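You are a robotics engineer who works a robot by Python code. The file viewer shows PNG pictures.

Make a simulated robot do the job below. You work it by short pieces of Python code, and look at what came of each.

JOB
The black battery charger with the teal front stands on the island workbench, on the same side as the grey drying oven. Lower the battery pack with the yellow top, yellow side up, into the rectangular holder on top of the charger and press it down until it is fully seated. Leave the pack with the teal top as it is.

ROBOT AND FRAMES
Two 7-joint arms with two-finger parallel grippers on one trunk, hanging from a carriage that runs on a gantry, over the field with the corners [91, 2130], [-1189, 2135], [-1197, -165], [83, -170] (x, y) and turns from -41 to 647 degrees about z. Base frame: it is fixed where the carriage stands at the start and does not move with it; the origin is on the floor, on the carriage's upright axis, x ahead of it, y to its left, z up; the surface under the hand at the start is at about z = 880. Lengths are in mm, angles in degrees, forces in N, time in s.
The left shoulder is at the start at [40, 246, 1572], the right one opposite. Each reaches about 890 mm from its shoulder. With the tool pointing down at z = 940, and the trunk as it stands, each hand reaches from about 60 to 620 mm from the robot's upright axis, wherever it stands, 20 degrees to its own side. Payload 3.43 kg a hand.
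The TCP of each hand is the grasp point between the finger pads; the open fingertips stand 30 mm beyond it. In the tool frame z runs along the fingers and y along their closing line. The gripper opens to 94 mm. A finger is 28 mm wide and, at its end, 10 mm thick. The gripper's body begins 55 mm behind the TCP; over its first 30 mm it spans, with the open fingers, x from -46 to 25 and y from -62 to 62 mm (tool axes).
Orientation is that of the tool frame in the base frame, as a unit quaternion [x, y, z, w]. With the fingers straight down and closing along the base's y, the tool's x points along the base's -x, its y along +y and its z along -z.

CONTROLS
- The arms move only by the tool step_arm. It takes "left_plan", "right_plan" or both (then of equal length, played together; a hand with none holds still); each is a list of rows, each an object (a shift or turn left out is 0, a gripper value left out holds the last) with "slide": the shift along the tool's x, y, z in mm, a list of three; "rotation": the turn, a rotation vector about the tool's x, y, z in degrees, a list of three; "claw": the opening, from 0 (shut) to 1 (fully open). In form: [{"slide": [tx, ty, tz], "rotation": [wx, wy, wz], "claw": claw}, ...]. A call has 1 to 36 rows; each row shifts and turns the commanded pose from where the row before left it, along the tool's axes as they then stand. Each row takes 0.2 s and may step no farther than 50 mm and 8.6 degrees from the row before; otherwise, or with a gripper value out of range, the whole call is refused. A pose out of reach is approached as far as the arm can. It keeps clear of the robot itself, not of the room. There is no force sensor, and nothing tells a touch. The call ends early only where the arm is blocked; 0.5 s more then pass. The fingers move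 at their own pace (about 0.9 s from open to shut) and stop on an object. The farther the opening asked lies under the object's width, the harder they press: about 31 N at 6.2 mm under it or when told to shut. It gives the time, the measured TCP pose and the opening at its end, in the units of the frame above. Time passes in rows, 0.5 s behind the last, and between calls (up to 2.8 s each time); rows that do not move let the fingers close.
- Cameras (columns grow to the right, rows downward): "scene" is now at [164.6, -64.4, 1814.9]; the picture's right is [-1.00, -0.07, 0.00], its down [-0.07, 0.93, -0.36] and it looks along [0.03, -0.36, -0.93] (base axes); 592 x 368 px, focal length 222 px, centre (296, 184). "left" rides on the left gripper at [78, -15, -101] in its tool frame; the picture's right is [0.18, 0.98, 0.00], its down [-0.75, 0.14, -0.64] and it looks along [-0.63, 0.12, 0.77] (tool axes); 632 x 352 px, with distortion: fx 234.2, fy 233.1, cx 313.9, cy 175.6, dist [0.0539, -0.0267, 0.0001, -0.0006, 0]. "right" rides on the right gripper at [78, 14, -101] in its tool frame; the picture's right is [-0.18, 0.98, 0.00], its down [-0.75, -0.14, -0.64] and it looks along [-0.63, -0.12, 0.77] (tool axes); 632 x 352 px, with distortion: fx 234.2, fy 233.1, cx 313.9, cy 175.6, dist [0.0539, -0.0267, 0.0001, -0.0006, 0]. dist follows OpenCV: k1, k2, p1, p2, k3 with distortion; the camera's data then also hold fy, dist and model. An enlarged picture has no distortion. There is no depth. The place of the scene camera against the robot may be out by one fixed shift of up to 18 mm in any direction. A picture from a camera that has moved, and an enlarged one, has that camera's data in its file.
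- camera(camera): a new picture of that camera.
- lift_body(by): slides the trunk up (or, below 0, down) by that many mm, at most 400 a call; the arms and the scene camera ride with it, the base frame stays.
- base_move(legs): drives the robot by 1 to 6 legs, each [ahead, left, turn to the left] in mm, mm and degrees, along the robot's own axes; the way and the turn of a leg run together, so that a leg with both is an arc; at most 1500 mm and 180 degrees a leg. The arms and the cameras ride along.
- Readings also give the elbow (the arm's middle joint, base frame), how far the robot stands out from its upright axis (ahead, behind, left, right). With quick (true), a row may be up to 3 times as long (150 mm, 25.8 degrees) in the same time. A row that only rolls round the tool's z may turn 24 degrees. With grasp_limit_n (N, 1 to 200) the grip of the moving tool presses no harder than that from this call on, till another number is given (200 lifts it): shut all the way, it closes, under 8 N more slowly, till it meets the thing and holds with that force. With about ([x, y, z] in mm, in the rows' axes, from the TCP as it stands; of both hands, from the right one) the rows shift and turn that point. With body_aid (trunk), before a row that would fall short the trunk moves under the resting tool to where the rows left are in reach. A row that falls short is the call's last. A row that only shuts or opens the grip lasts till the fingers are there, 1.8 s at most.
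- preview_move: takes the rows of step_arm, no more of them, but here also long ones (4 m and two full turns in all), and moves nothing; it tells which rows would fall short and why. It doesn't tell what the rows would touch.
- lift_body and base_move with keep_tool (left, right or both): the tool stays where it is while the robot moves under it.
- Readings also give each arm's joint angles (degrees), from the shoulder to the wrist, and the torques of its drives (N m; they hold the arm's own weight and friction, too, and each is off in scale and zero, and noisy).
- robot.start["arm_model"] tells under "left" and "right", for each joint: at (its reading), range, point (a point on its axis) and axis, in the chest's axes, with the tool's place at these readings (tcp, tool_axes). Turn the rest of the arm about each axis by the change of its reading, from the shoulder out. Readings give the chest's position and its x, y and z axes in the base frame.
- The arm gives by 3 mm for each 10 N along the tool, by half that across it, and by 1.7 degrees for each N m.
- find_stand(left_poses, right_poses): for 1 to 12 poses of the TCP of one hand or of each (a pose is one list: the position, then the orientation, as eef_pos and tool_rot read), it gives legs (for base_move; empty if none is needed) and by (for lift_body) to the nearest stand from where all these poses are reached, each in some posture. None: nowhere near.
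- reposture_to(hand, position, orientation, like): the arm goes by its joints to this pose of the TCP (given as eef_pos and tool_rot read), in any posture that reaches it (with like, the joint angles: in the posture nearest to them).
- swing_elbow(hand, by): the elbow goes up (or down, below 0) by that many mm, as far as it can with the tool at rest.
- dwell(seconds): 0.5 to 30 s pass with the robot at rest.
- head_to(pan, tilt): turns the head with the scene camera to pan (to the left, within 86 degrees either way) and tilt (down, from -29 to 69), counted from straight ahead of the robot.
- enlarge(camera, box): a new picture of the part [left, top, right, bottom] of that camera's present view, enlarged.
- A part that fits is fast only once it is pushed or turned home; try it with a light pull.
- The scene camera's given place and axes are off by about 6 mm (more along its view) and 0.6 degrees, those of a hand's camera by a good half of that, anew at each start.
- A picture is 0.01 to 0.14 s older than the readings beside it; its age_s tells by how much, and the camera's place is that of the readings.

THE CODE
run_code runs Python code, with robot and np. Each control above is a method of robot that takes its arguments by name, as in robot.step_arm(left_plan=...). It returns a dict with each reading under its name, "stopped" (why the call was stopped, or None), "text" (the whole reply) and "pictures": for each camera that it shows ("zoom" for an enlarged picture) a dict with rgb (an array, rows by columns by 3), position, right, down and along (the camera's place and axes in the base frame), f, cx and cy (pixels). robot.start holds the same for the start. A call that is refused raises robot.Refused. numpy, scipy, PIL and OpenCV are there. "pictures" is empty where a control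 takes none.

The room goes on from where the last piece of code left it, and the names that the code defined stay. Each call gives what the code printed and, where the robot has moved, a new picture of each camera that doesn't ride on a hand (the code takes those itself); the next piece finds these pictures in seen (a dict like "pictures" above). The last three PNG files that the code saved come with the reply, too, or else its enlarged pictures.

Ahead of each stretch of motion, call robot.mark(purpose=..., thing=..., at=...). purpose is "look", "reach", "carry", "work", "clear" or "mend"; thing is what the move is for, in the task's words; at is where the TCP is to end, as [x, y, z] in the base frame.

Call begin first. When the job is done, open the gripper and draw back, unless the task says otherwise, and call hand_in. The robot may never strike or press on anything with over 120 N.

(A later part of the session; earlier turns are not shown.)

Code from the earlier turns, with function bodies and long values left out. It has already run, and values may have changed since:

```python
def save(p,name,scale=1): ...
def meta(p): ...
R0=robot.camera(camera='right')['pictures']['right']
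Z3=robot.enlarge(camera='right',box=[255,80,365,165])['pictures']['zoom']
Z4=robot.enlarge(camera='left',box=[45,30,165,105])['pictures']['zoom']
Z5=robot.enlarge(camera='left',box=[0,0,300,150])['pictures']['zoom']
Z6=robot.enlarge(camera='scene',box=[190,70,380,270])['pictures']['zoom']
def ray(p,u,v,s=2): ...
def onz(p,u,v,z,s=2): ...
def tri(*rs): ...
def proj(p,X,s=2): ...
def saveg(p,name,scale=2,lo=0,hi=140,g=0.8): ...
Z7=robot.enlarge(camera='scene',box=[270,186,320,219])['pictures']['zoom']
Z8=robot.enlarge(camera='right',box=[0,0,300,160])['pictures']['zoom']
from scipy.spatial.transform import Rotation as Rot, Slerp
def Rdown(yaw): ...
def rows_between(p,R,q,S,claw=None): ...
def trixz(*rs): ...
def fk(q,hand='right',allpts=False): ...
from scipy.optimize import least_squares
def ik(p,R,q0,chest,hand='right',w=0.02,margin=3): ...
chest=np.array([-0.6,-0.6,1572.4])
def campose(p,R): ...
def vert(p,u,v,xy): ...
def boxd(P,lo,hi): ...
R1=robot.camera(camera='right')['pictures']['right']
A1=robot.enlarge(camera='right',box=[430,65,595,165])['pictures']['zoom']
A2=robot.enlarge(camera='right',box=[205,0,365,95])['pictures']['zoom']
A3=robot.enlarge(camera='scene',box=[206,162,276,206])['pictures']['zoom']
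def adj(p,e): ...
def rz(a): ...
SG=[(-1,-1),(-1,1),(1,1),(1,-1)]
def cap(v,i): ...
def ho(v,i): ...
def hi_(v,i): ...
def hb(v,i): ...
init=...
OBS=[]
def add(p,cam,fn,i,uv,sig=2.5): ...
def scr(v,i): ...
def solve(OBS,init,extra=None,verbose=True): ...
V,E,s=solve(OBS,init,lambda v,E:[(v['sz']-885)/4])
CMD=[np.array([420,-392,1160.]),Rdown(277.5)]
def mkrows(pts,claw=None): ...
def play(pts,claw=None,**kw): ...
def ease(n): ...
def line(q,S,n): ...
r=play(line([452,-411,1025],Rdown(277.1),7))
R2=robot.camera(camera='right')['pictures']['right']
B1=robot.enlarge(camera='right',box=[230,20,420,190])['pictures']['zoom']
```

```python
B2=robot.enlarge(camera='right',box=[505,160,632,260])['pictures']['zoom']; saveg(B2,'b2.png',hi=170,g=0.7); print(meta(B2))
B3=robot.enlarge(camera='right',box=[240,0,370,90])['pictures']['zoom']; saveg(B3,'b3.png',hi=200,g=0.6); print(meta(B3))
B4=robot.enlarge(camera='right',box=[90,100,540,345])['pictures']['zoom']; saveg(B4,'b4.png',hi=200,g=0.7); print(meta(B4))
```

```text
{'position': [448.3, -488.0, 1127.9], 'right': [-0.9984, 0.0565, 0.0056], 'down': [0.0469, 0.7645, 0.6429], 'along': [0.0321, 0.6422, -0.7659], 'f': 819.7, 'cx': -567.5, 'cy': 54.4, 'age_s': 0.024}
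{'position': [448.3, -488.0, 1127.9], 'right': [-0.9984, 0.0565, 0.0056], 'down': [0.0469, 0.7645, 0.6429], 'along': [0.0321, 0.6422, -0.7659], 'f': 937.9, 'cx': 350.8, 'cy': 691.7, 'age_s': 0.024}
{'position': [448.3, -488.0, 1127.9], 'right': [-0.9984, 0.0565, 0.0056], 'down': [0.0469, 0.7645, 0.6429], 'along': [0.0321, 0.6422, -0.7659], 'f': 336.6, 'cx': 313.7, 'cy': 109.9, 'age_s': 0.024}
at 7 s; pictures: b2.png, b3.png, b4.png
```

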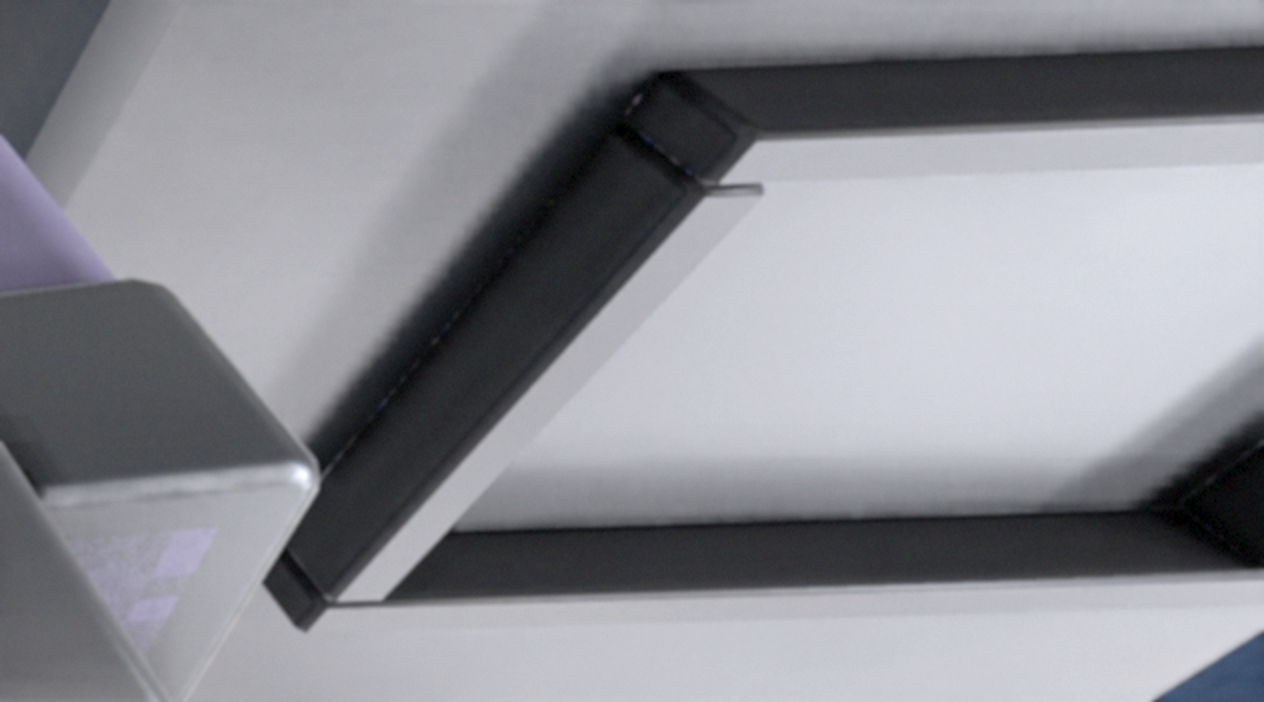

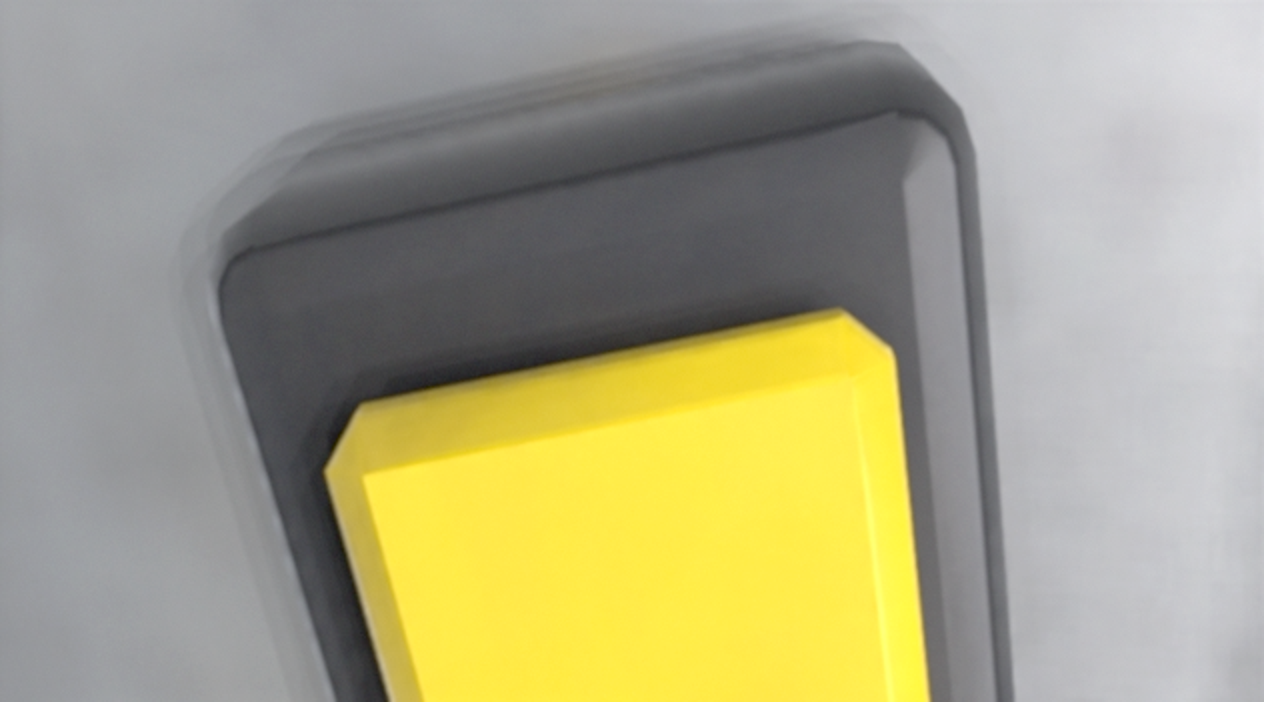

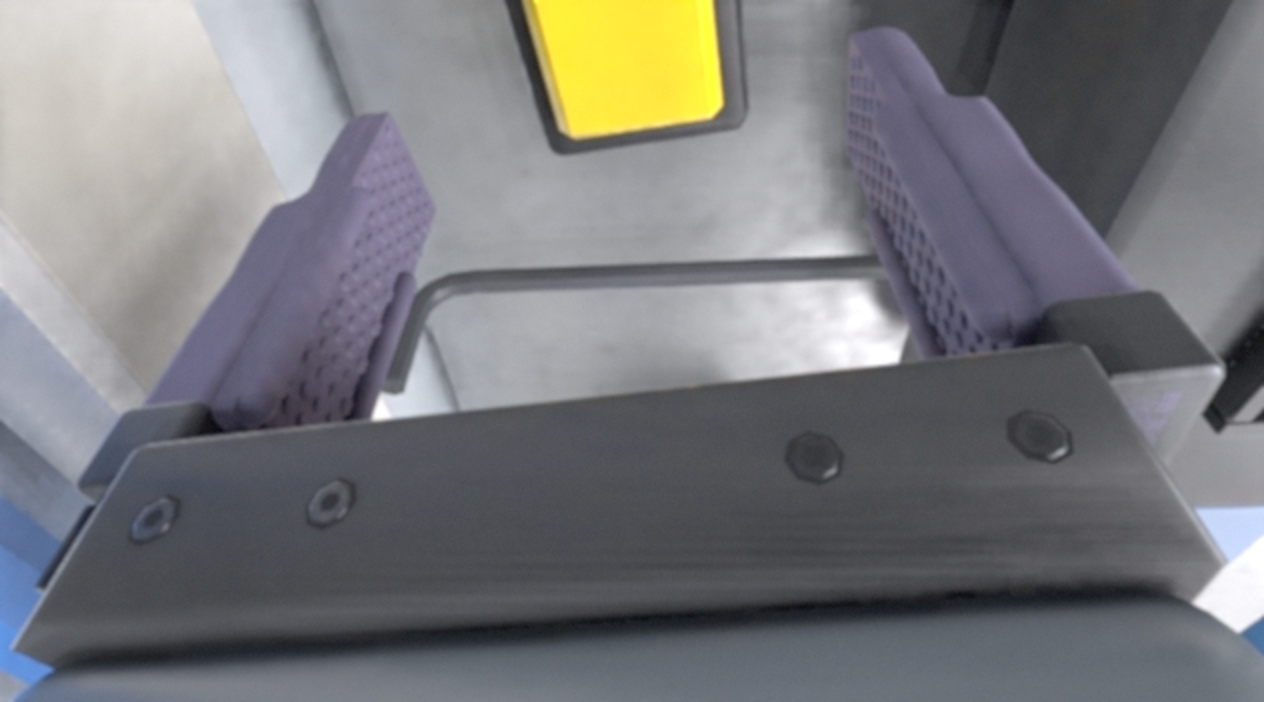

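```python
for i,uv in enumerate([(664,116),(704,486),(506,516),(410,169)]): add(B1,'R',cap,i,uv,2.5)
add(B3,'R',cap,0,(852,376),3); add(B3,'R',cap,3,(365,477),3)
add(B2,'R',ho,3,(757,141),3); add(B2,'R',ho,2,(310,630),4); add(B2,'R',hi_,3,(762,196),3); add(B2,'R',hi_,2,(383,600),3)
add(B2,'R',hb,3,(660,72),6)
# gripper features, symmetric about the tool's xz plane (picture B4)
Pm=np.array(r['right_eef_pos']); Rm=Rot.from_quat(r['right_tool_rot']).as_matrix(); print(Rm.T@(np.array(B4['position'])-Pm))
Bc=np.c_[B4['right'],B4['down'],B4['along']]; print(Rm.T@Bc)
def tl(p,u,v,axis,val,e=None):
    o,d=ray(p if e is None else adj(p,e),u,v); o=Rm.T@(o-Pm); d=Rm.T@d; return o+d*(val-o[axis])/d[axis]
V,E,s=solve(OBS,init,lambda v,E:[(v['sz']-885)/4])
for e in (None,E['R']):
    print('screws',[tl(B4,*a,0,25,e) for a in[(155,519),(331,502),(815,457),(1040,436)]])
    print('tips',[tl(B4,*a,2,30,e) for a in[(387,114),(435,211),(851,36),(846,155)]])
def pk(X): return (rz(-V['pa'])@(X-[V['px'],V['py'],0])).round(1)
print('body top corner', pk(tri(ray(adj(B3,E['R']),897,112),ray(adj(Z3,E['R']),330,340))[0]))
for z in (928,932,936):
    print(z,[pk(onz(adj(B3,E['R']),*a,z)).tolist() for a in[(897,112),(252,248),(953,160),(220,290)]],[pk(onz(adj(B1,E['R']),*a,z)).tolist() for a in[(757,480),(742,510),(490,547),(474,535)]])
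for z in (880,884,888): print(z,[pk(onz(adj(B3,E['R']),*a,z)).tolist() for a in[(865,42),(300,170)]],[pk(onz(adj(Z3,E['R']),*a,z)).tolist() for a in[(358,238),(835,95)]])
```

```text
[  74.83   14.14 -102.09]
[[-0.18 -0.75 -0.63]
 [ 0.98 -0.14 -0.12]
 [-0.   -0.64  0.77]]
px=452.33(0.4)  py=-410.81(0.4)  pz=946.81(2.3)  pa=7.39(0.2)  cw=43.10(0.3)  cl=70.68(0.3)  hx=192.64(0.5)  hy=-320.68(0.8)  hz=996.29(2.2)  ha=0.24(0.2)  ol=127.92(0.4)  ow=90.60(0.4)  il=115.67(0.4)  iw=75.00(0.4)  hh=10.95(0.5)  s1x=291.93(1.3)  s1y=-185.84(1.6)  sz=886.02(3.6)  s2x=302.84(0.9)  s2y=-514.02(1.8)
{'L': array([-0.01,  0.74, -2.71,  0.12, -0.42, -0.12]), 'R': array([ 2.68, -1.38,  3.29, -0.12, -0.18, -0.69]), 'S': array([-5.86, -7.3 , -2.58,  0.42,  0.14, -0.3 ])}
rms 0.6936695307456726 max 2.314975244001967 105
screws [array([ 25.  , -37.69, -73.23]), array([ 25.  , -20.94, -73.3 ]), array([ 25.  ,  19.77, -73.64]), array([ 25.  ,  36.39, -73.77])]
tips [array([  7.03, -53.47,  30.  ]), array([-21.76, -53.12,  30.  ]), array([ 6.7 , 49.08, 30.  ]), array([-23.66,  48.67,  30.  ])]
screws [array([ 25.  , -33.21, -71.44]), array([ 25.  , -17.18, -71.28]), array([ 25.  ,  22.12, -71.03]), array([ 25.  ,  38.29, -70.92])]
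tips [array([  6.4, -50.5,  30. ]), array([-21.81, -49.94,  30.  ]), array([ 7.33, 49.69, 30.  ]), array([-22.17,  49.5 ,  30.  ])]
body top corner [-29.4 -52.2 928.3]
928 [[-28.6, -51.3, 928.0], [30.2, -51.4, 928.0], [-33.1, -46.9, 928.0], [34.2, -48.8, 928.0]] [[-33.5, 47.3, 928.0], [-29.5, 54.8, 928.0], [31.5, 54.7, 928.0], [34.5, 50.7, 928.0]]
932 [[-28.3, -51.8, 932.0], [29.2, -51.9, 932.0], [-32.7, -47.5, 932.0], [33.2, -49.3, 932.0]] [[-33.2, 44.8, 932.0], [-29.2, 52.2, 932.0], [30.6, 52.1, 932.0], [33.5, 48.1, 932.0]]
936 [[-28.1, -52.3, 936.0], [28.3, -52.4, 936.0], [-32.4, -48.1, 936.0], [32.1, -49.8, 936.0]] [[-32.8, 42.3, 936.0], [-29.0, 49.6, 936.0], [29.6, 49.5, 936.0], [32.4, 45.6, 936.0]]
880 [[-28.9, -52.4, 880.0], [33.9, -52.0, 880.0]] [[-29.4, -54.4, 880.0], [-28.8, 49.0, 880.0]]
884 [[-28.7, -52.8, 884.0], [33.1, -52.4, 884.0]] [[-30.9, -53.2, 884.0], [-30.3, 49.2, 884.0]]
888 [[-28.5, -53.2, 888.0], [32.2, -52.7, 888.0]] [[-32.4, -52.0, 888.0], [-31.8, 49.3, 888.0]]
at 7 s; pictures: none, as the robot has not moved
```

```python
print('right fingertip seen by the left camera', [ (lambda o,d:o+d*(y-o[1])/d[1])(*ray(Z5,77,298)) for y in(-331,-341)])
robot.mark(purpose='reach',thing='battery pack with the yellow top',at=[452.2,-410.7,932])
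pts=line([452.2,-410.7,932],Rdown(277.3),6); pts.append(pts[-1]); pts.append(pts[-1])
r=play(pts,claw=[1,.96,.92,.9,.88,.88,.88,0])
R3=robot.camera(camera='right')['pictures']['right']; save(R3,'r3.png',2); print(meta(R3))
C1=robot.enlarge(camera='right',box=[190,10,470,260])['pictures']['zoom']; saveg(C1,'c1.png',hi=255,g=0.6)
C2=robot.enlarge(camera='scene',box=[200,155,280,205])['pictures']['zoom']; saveg(C2,'c2.png',hi=255,g=0.6)
rG=r
```

```text
right fingertip seen by the left camera [array([ 362.73, -331.  , 1136.66]), array([ 366.74, -341.  , 1127.84])]
t 8.6 stopped stopped in row 6 (right hand): the arm was blocked; the commanded pose is now the measured one pos [ 445.1 -409.3  957.2] err [-7.1  1.4 25.2] rot err [0.12 0.66 0.08] grip 83.4
  q [46.9, 46.2, -83.9, 61.1, -53.4, -12.2, 1.8] tau [18.26, 7.0, 5.93, 1.25, 0.16, -0.03, -0.01] elbow [231.9, -467.5, 1398.1] chest [-0.4, -0.5, 1571.2]
t: 8.6
left_eef_pos: [320.5, -17.7, 1299.3]
left_tool_rot: [0.0, 1.0, -0.001, -0.002]
left_grip_width: 93.7
left_joint angles: [129.5, -5.0, -126.2, 121.1, -37.9, 16.4, -149.2]
left_joint torques: [14.63, 7.52, 5.4, -2.24, -0.11, 0.37, 0.22]
left_elbow: [312.7, 191.5, 1769.9]
right_eef_pos: [445.1, -409.3, 957.2]
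right_tool_rot: [0.751, -0.66, -0.005, 0.003]
right_grip_width: 83.4
right_joint angles: [46.9, 46.2, -83.9, 61.1, -53.4, -12.2, 1.8]
right_joint torques: [18.26, 7.0, 5.93, 1.25, 0.16, -0.03, -0.01]
right_elbow: [231.9, -467.5, 1398.1]
right joints allow a turn about the tool's z of: [360.0, -200.0]
trunk travel left (down, up): [-725.0, 56.0]
robot x, y, heading: [0.1, 1.2, -0.2]
stands out: [504.0, 94.0, 311.0, 538.0]
chest position: [-0.4, -0.5, 1571.2]
chest axes: [[1.0, 0.0, -0.0008], [0.0, 1.0, 0.0], [0.0008, 0.0, 1.0]]
head pan, tilt: [-85.9, 68.8]
stopped in row 6 (right hand): the arm was blocked; the commanded pose is now the measured one
{'position': [442.7, -488.7, 1060.3], 'right': [-0.9984, 0.0569, 0.0004], 'down': [0.0438, 0.7643, 0.6435], 'along': [0.0362, 0.6425, -0.7655], 'f': 234.2, 'cx': 313.9, 'cy': 175.6, 'fy': 233.1, 'dist': [0.0539, -0.0267, 0.0001, -0.0006, 0.0], 'model': 'radial', 'age_s': 0.042}
at 9 s; pictures: scene, r3.png, c1.png, c2.png
```

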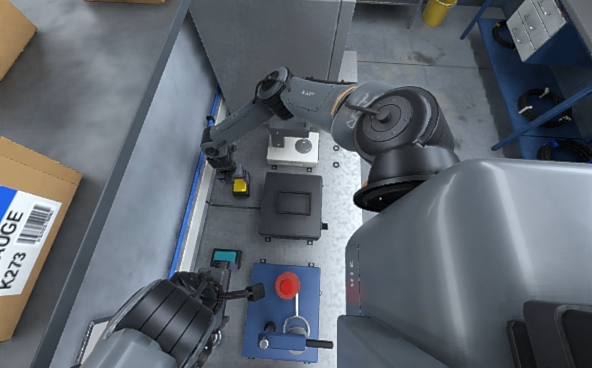

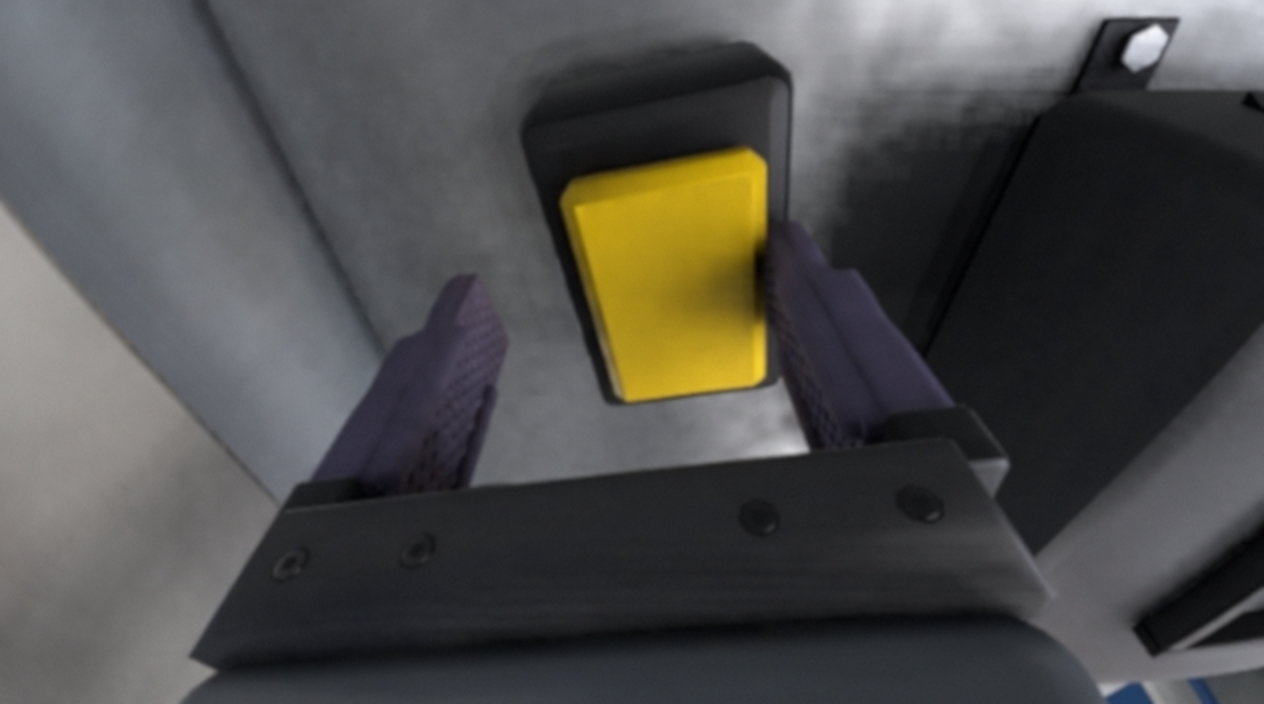

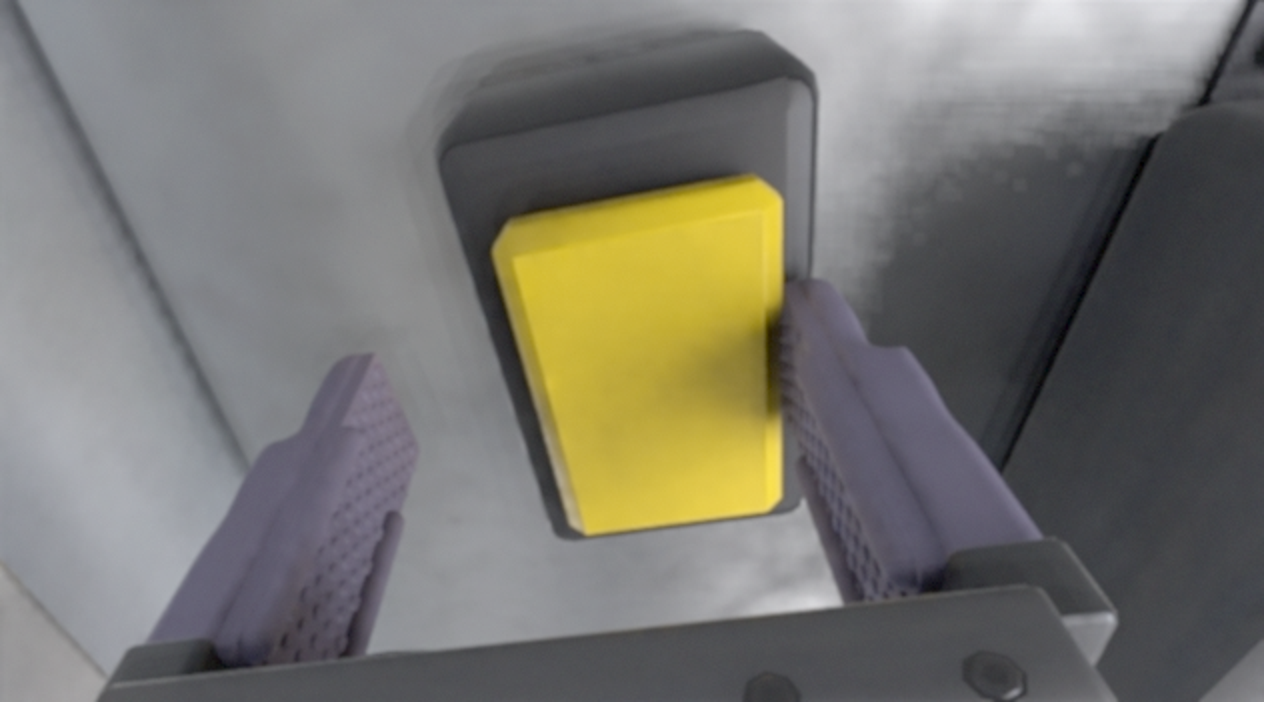

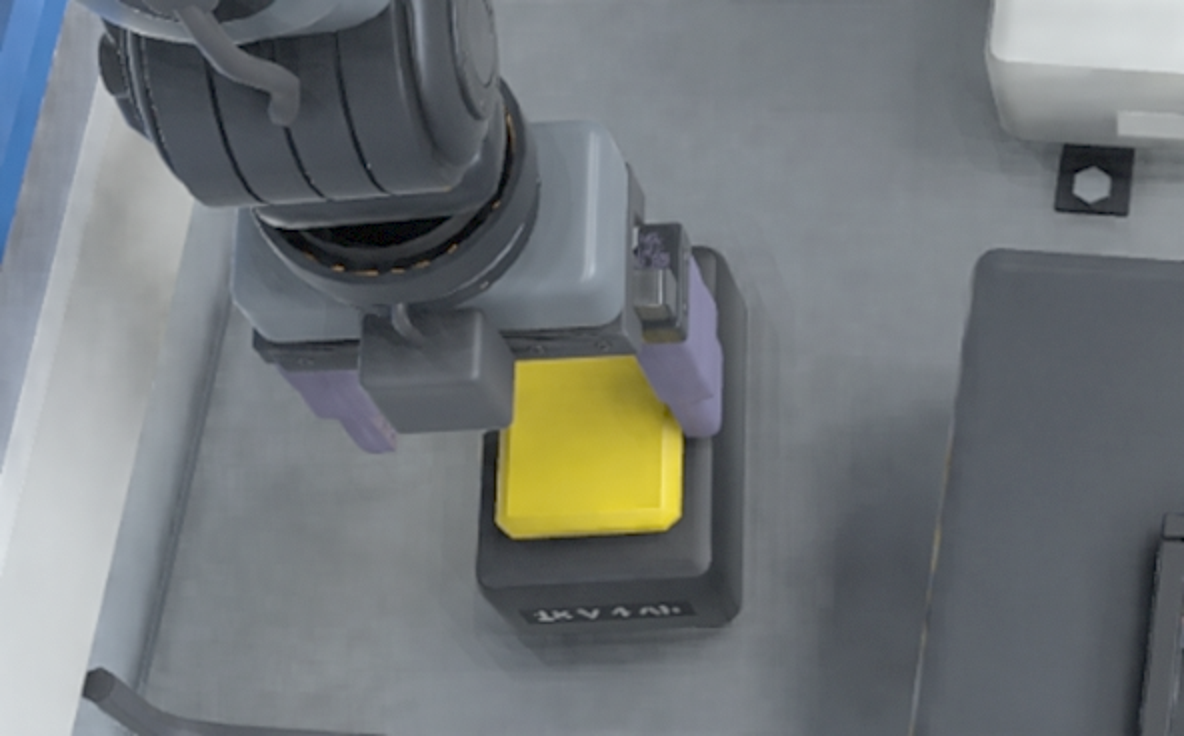

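```python
C3=robot.enlarge(camera='scene',box=[175,100,285,200])['pictures']['zoom']; saveg(C3,'c3.png',hi=220,g=0.7)
L1=robot.camera(camera='left')['pictures']['left']; save(L1,'l1.png',2)
C4=robot.enlarge(camera='left',box=[0,20,200,190])['pictures']['zoom']; saveg(C4,'c4.png',hi=255,g=0.7)
a0,a1,a2,a3=[adj(p,E['R']) for p in (R0,R1,R2,R3)]
def ang(p,u,v):
    o,d=ray(p,u,v); return round(float(np.degrees(np.arctan2(d[0],-d[2]))),1)
print('junction',trixz(ray(a1,388,0),ray(a2,322,0),ray(a3,200,0),ray(a0,1264,248)))
print('duct bottom front',trixz(ray(a1,352,0),ray(a2,222,0),ray(a3,0,200)),trixz(ray(a1,352,0),ray(a2,222,0),ray(a3,0,200),ray(a0,1264,308)))
print('duct top front',trixz(ray(a1,262,0),ray(a2,0,125)),trixz(ray(a1,262,0),ray(a2,0,125),ray(a0,1264,388)))
print('pipe inner edge',trixz(ray(a1,200,0),ray(a2,0,403)),trixz(ray(a1,200,0),ray(a2,0,403),ray(a0,1264,415)))
print('pipe outer edge',trixz(ray(a1,133,0),ray(a2,0,570)),trixz(ray(a1,133,0),ray(a2,0,570),ray(a0,1264,445)))
q=np.array(r['right_joint angles']); a,T,pts=fk(q,allpts=True); print(a+chest,[ (p+chest).round(0) for p in pts[3:]])
```

```text
junction [568.83 881.14]
duct bottom front [540.11 986.42] [540.16 986.19]
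duct top front [ 541.89 1048.43] [ 537.68 1055.11]
pipe inner edge [ 545.17 1074.12] [ 545.37 1073.42]
pipe outer edge [ 554.09 1088.76] [ 553.98 1088.33]
[ 445.71 -411.26  959.24] [array([ 229., -470., 1399.]), array([ 451., -428., 1225.]), array([ 448., -412., 1149.]), array([ 447., -412., 1094.])]
at 9 s; pictures: c3.png, l1.png, c4.png
```

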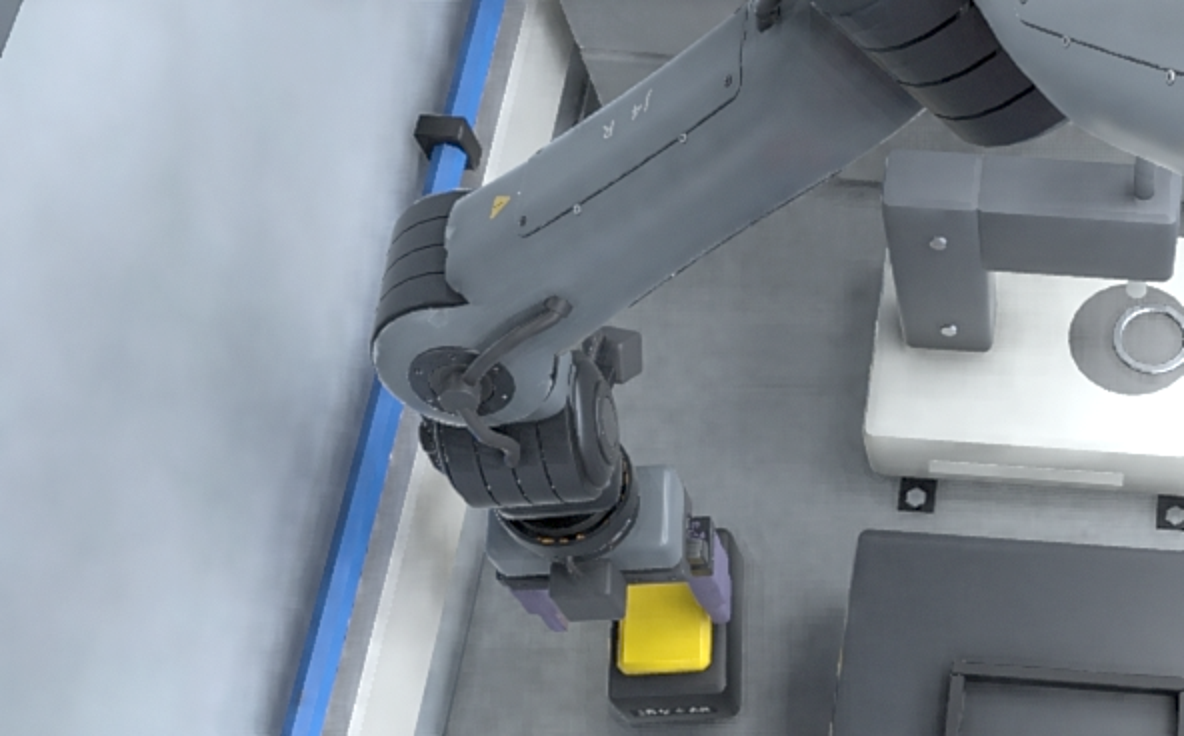

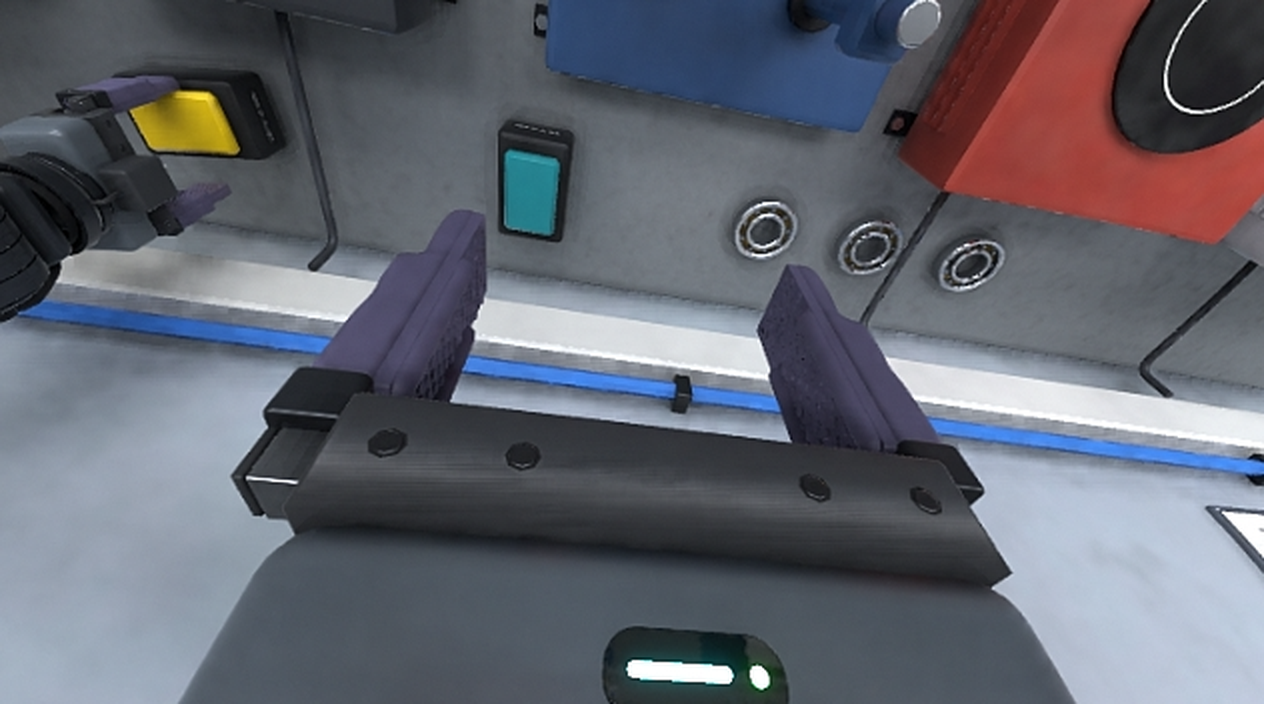

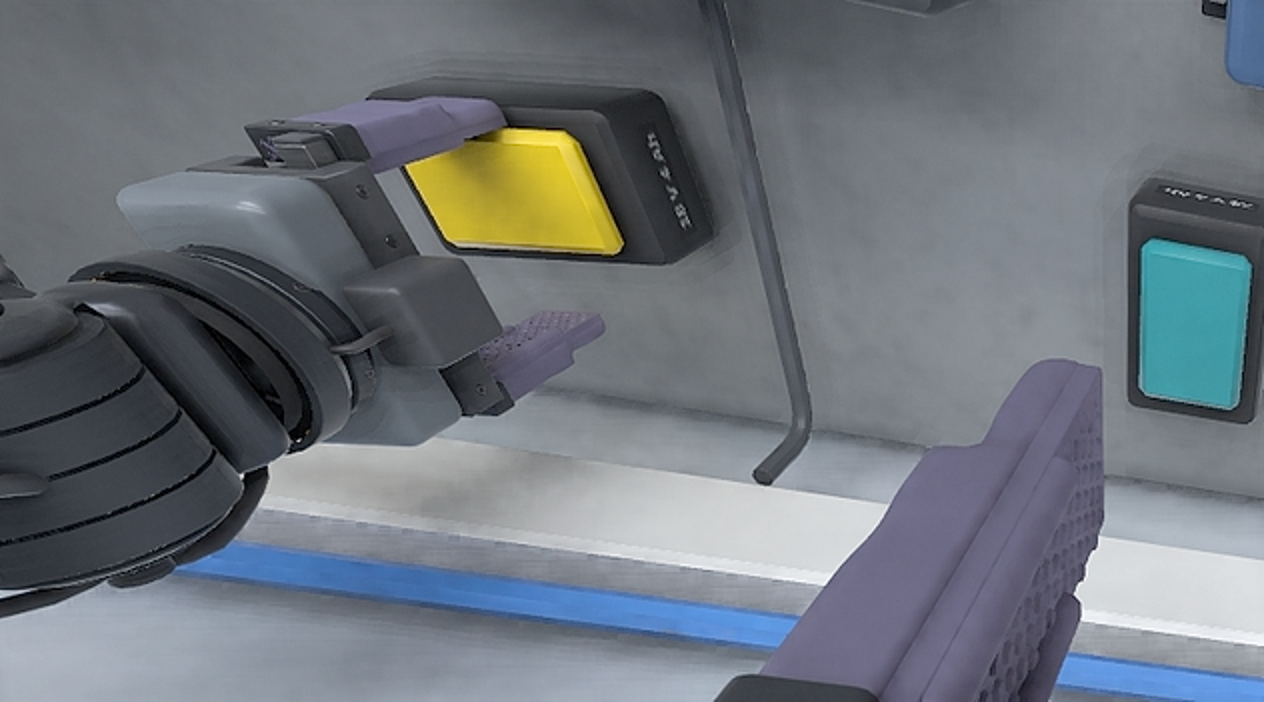

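```python
def cap2(v,i): return np.array([v['qx'],v['qy'],v['pz']])+rz(v['qa'])@[SG[i][0]*v['cw']/2,SG[i][1]*v['cl']/2,0]
init.update(V); init.update(qx=432,qy=-410,qa=7)
for i,uv in enumerate([(762,210),(767,503),(586,527),(514,258)]): add(C1,'R',cap2,i,uv,3)
add(C2,'S',cap2,1,(659,507),3); add(C2,'S',cap2,2,(508,511),3)
add(C4,'L',cap2,1,(556,148),3); add(C4,'L',cap2,2,(602,249),3)
V,E,s=solve(OBS,init,lambda v,E:[(v['sz']-885)/4])
def qk(X): return (rz(-V['qa'])@(X-[V['qx'],V['qy'],0])).round(1)
c1,c2,c4=adj(C1,E['R']),adj(C2,E['S']),adj(C4,E['L'])
print('near finger tip corner',[ (qk(X),e) for X,e in [tri(ray(c1,783,410),ray(c2,690,437)),tri(ray(c1,783,410),ray(c4,506,126))]])
print('far finger tip corner',[ (qk(X),e) for X,e in [tri(ray(c1,418,452),ray(c2,395,448)),tri(ray(c1,418,452),ray(c4,600,313))]])
print('TCP',qk(np.array(r['right_eef_pos'])))
print('body corners', qk(tri(ray(c1,797,507),ray(c2,703,570))[0]),qk(tri(ray(c1,565,537),ray(c2,484,583))[0]))
C5=robot.enlarge(camera='right',box=[340,80,450,220])['pictures']['zoom']; saveg(C5,'c5.png',hi=200,g=0.6)
C6=robot.enlarge(camera='left',box=[50,28,130,85])['pictures']['zoom']; saveg(C6,'c6.png',hi=200,g=0.6)
```

```text
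px=452.94(0.3)  py=-411.15(0.4)  pz=944.37(2.3)  pa=7.45(0.2)  cw=43.48(0.2)  cl=71.11(0.3)  hx=192.23(0.5)  hy=-321.23(0.8)  hz=996.51(2.2)  ha=0.31(0.2)  ol=128.31(0.4)  ow=90.96(0.4)  il=116.00(0.4)  iw=75.30(0.4)  hh=11.01(0.5)  s1x=291.13(1.3)  s1y=-185.09(1.5)  sz=885.87(3.6)  s2x=302.20(0.9)  s2y=-514.08(1.8)  qx=431.56(0.5)  qy=-409.57(0.5)  qa=7.32(0.4)
{'L': array([ 0.42,  0.41, -2.83,  0.19, -0.31, -0.16]), 'R': array([ 1.5 , -2.26,  2.37, -0.18, -0.05, -0.61]), 'S': array([ -8.59, -10.58,  -4.61,   0.25,   0.34,  -0.46])}
rms 0.7983147922566638 max 2.6119561564446485 97
near finger tip corner [(array([-27.3,  12.6, 936.5]), [0.0, 0.0]), (array([-26.9,  12.3, 937. ]), [0.3, 0.3])]
far finger tip corner [(array([ 57.8,  11.4, 935.1]), [0.3, 0.3]), (array([ 57.9,  12. , 934.2]), [0.0, 0.0])]
TCP [ 13.5  -1.5 957.2]
body corners [-31.8  50.9 929.7] [ 31.   52.  929.4]
at 9 s; pictures: c5.png, c6.png
```

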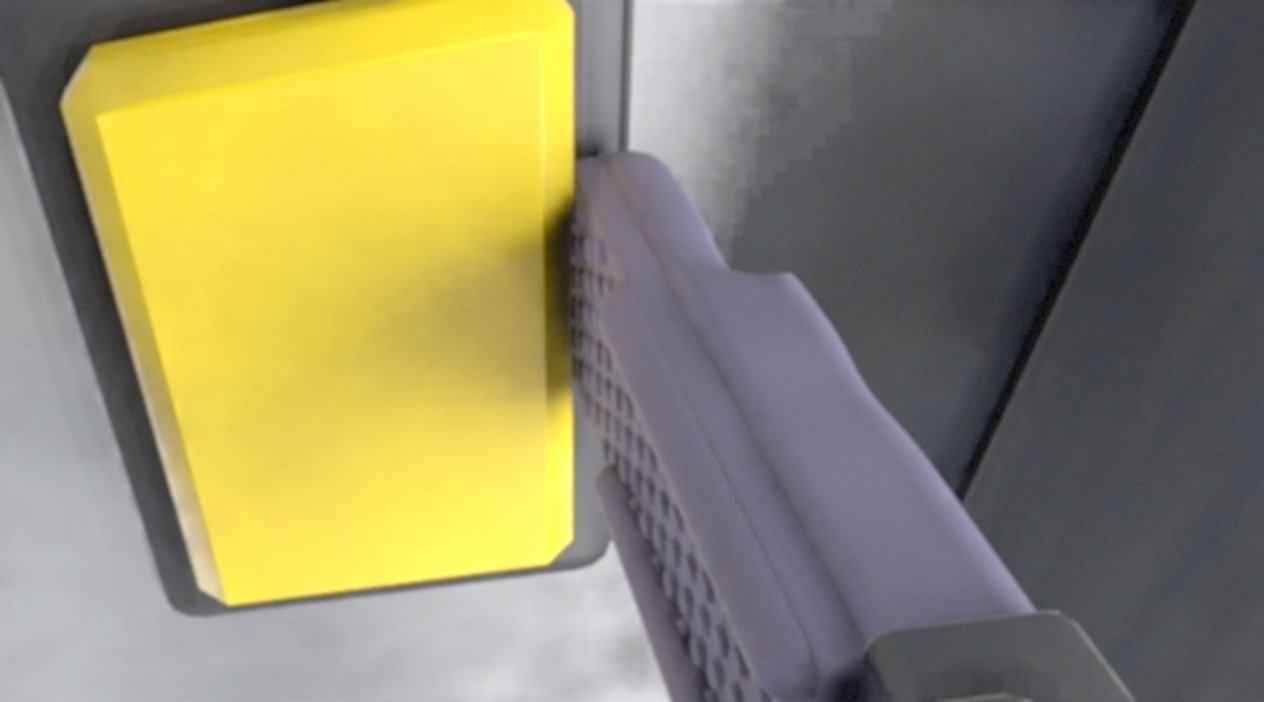

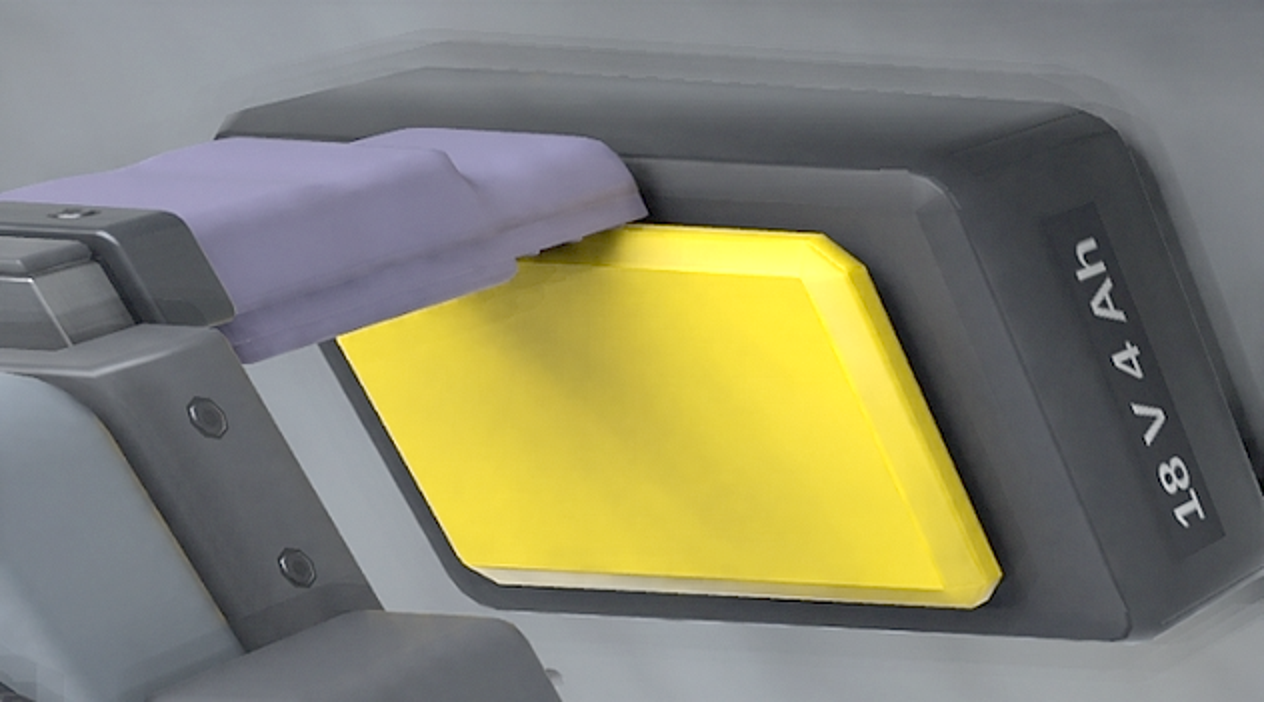

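```python
CMD[0]=np.array([445.3,-409.8,958.2]); CMD[1]=Rot.from_quat(r['right_tool_rot']).as_matrix()
robot.mark(purpose='mend',thing='battery pack with the yellow top',at=[431,-409.8,962])
sl=Slerp([0,1],Rot.from_matrix([CMD[1],Rdown(277.35)]))
pts=[(np.array(p),sl(s).as_matrix()) for p,s in [([444.8,-409.8,963],0.1),([440,-409.8,964],.4),([434,-409.8,963.5],.8),([431,-409.8,962],1)]]
r=play(pts,claw=[.88,1,1,1])
D1=robot.enlarge(camera='right',box=[190,10,470,260])['pictures']['zoom']; saveg(D1,'d1.png',hi=255,g=0.6)
D2=robot.enlarge(camera='scene',box=[200,155,280,205])['pictures']['zoom']; saveg(D2,'d2.png',hi=255,g=0.6)
print(meta(D1))
```

```text
t 9.9 stopped None pos [ 432.9 -410.8  963.1] err [ 1.9 -1.   1.1] rot err [ 0.11 -0.4   0.03] grip 94.0
  q [45.4, 49.6, -83.3, 67.1, -52.0, -14.0, 3.4] tau [15.75, 8.15, 5.2, 1.41, 0.08, 0.09, -0.04] elbow [216.6, -484.0, 1403.1] chest [-0.1, 0.8, 1570.9]
{'position': [427.1, -489.1, 1062.8], 'right': [-0.9984, 0.0565, -0.0072], 'down': [0.0386, 0.7627, 0.6455], 'along': [0.0419, 0.6442, -0.7637], 'f': 332.4, 'cx': 293.7, 'cy': 231.5, 'age_s': 0.036}
at 10 s; pictures: scene, d1.png, d2.png
```

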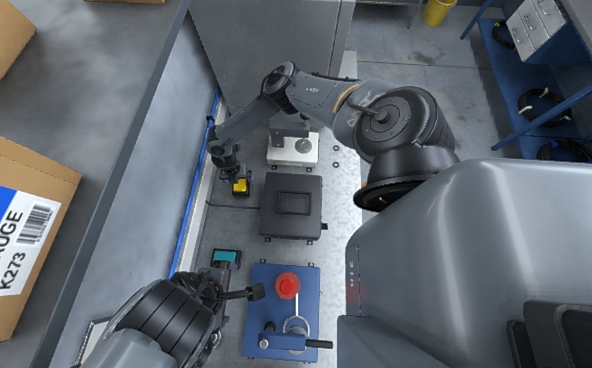

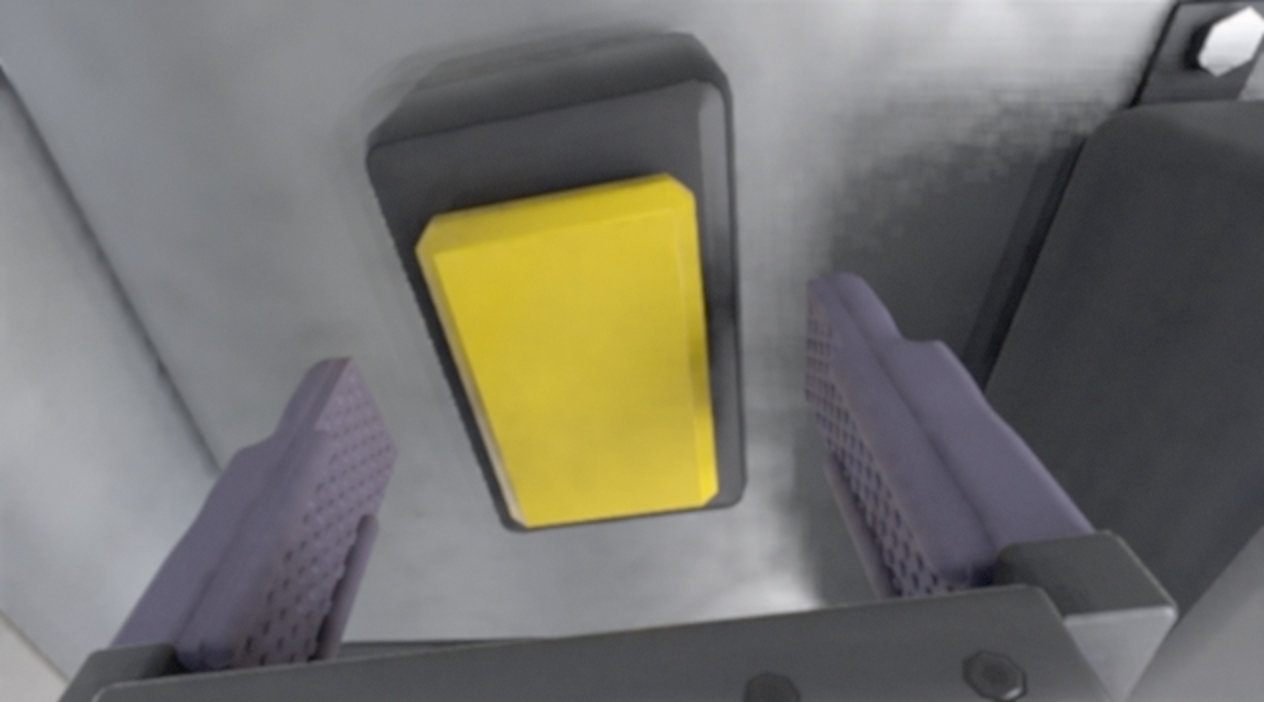

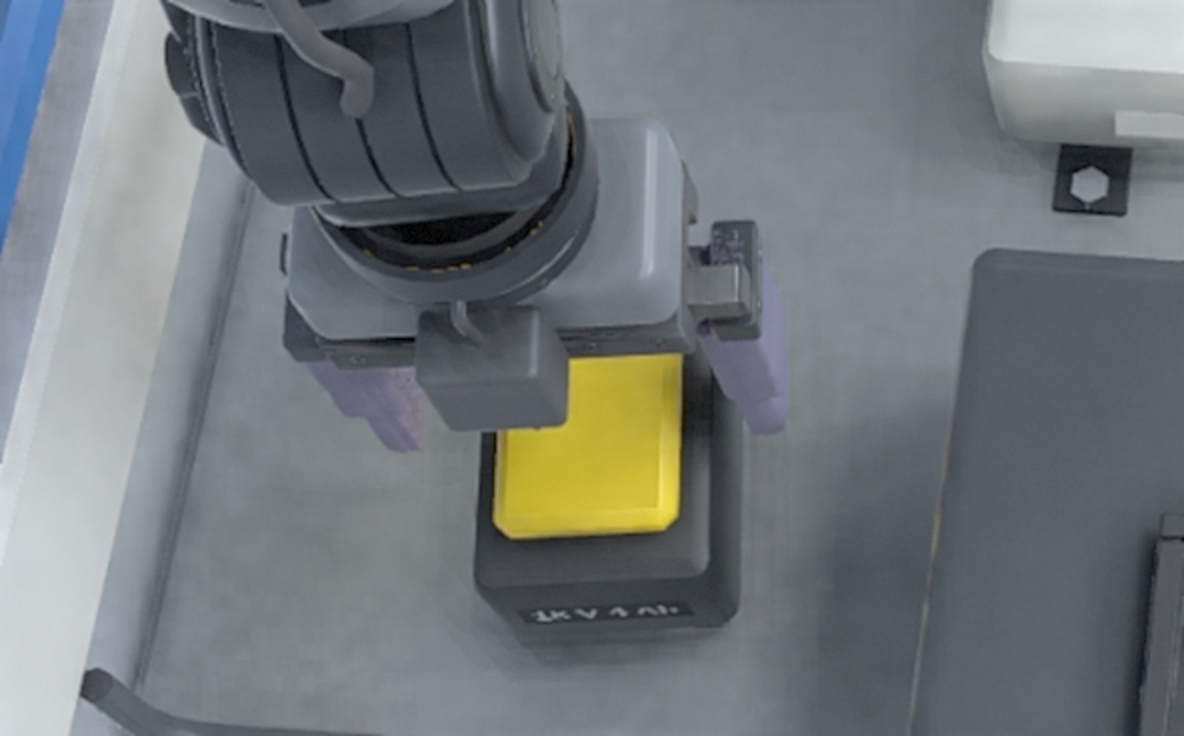

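```python
CMD[0]=np.array([432.2,-410.4,962.3]); CMD[1]=Rot.from_rotvec([0,np.radians(-0.35),0]).as_matrix()@Rdown(277.35)
robot.mark(purpose='reach',thing='battery pack with the yellow top',at=[431.4,-409.8,930])
r=play(line([431.4,-409.8,930],Rdown(277.35),7),claw=1)
if not r['stopped'] and abs(r['right_eef_pos'][2]-930)<3 and abs(r['right_eef_pos'][0]-431.4)<4:
    r=play([(CMD[0],CMD[1])],claw=0)
rG=r
G1=robot.enlarge(camera='right',box=[190,10,470,260])['pictures']['zoom']; saveg(G1,'g1.png',hi=255,g=0.6)
G2=robot.enlarge(camera='left',box=[20,20,160,110])['pictures']['zoom']; saveg(G2,'g2.png',hi=255,g=0.6)
print(meta(G1))
```

```text
t 11.7 stopped None pos [ 431.8 -409.4  929.9] err [ 0.4  0.4 -0.1] rot err [0.16 0.01 0.03] grip 94.0
  q [43.7, 45.0, -84.3, 58.8, -49.1, -11.9, 0.3] tau [15.89, 7.61, 4.53, 0.97, -0.1, 0.07, -0.05] elbow [224.3, -464.7, 1382.6] chest [-0.1, 0.8, 1570.9]
t 12.9 stopped None pos [ 433.  -410.   930.7] err [ 1.6 -0.2  0.7] rot err [0.24 0.1  0.03] grip 75.9
  q [43.8, 45.0, -84.3, 58.8, -49.2, -11.9, 0.3] tau [15.85, 7.92, 4.56, 1.54, 0.08, -0.21, 0.0] elbow [224.3, -464.7, 1382.6] chest [-0.1, 0.8, 1570.9]
{'position': [426.3, -488.2, 1030.4], 'right': [-0.9984, 0.0564, 0.0024], 'down': [0.0447, 0.7633, 0.6445], 'along': [0.0345, 0.6436, -0.7646], 'f': 332.4, 'cx': 293.7, 'cy': 231.5, 'age_s': 0.03}
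at 13 s; pictures: scene, g1.png, g2.png
```

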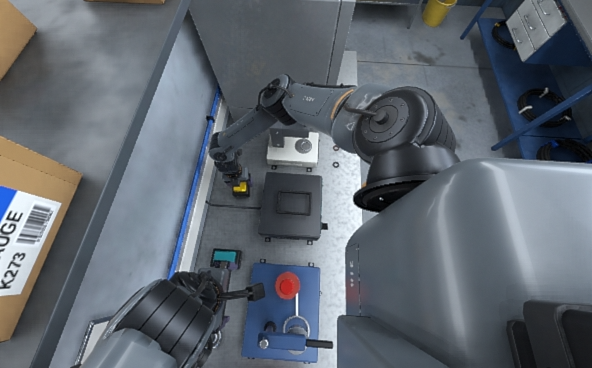

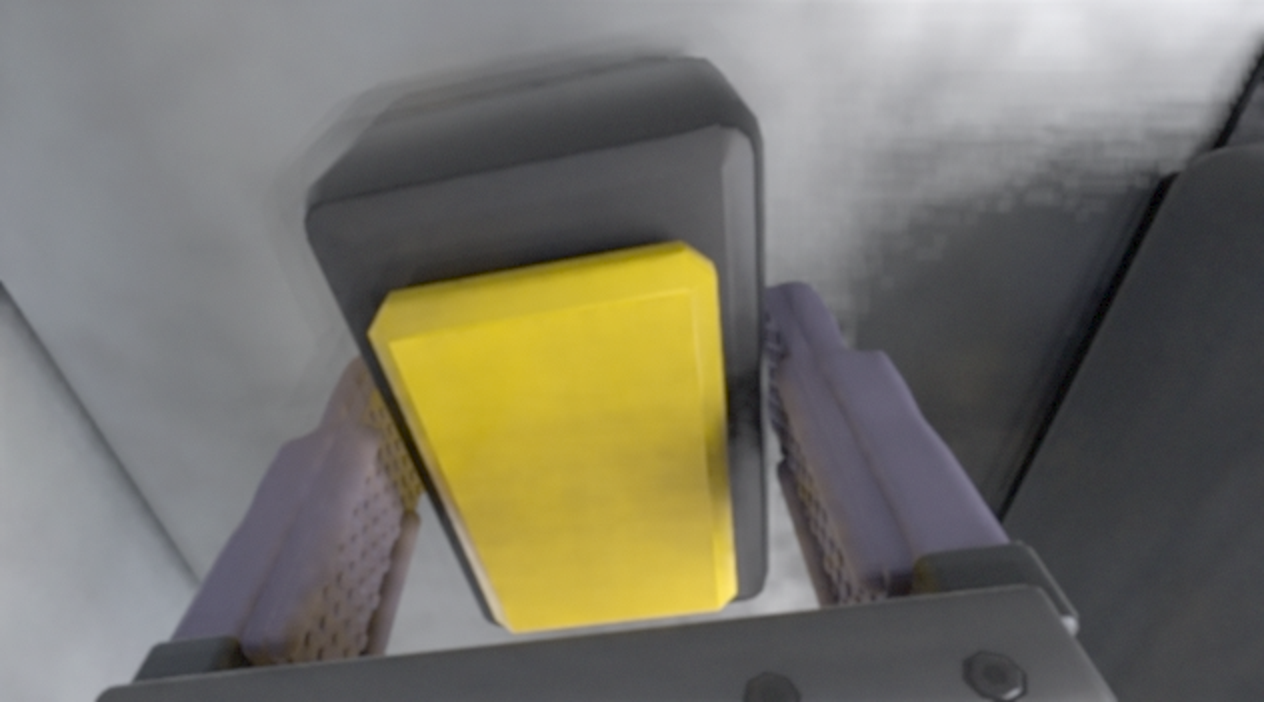

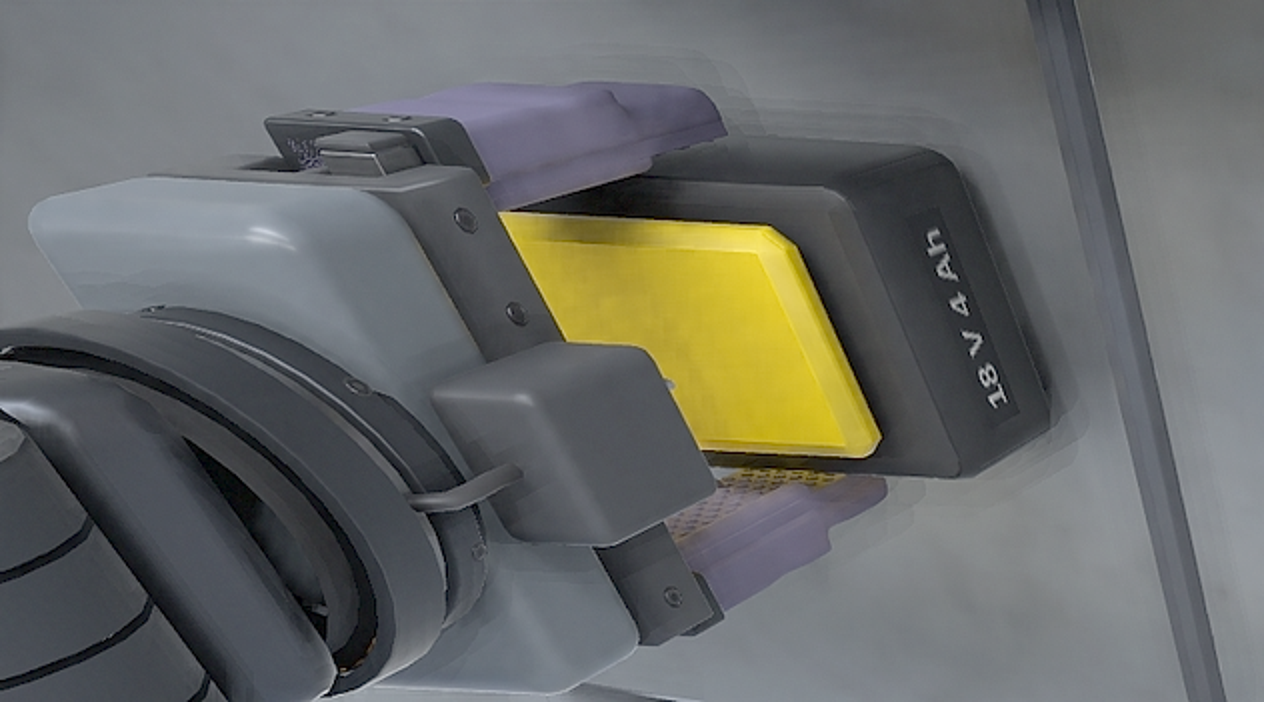

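```python
x=robot.camera(camera='right'); print(x['text']); print({k:v for k,v in x.items() if k not in('text','pictures')})
G1=robot.enlarge(camera='right',box=[190,10,470,260])['pictures']['zoom']; saveg(G1,'g1.png',hi=255,g=0.6)
G2=robot.enlarge(camera='left',box=[20,20,160,110])['pictures']['zoom']; saveg(G2,'g2.png',hi=255,g=0.6)
```

```text
taken
{'stopped': None, 'taken': ''}
at 13 s; pictures: g1.png, g2.png
```

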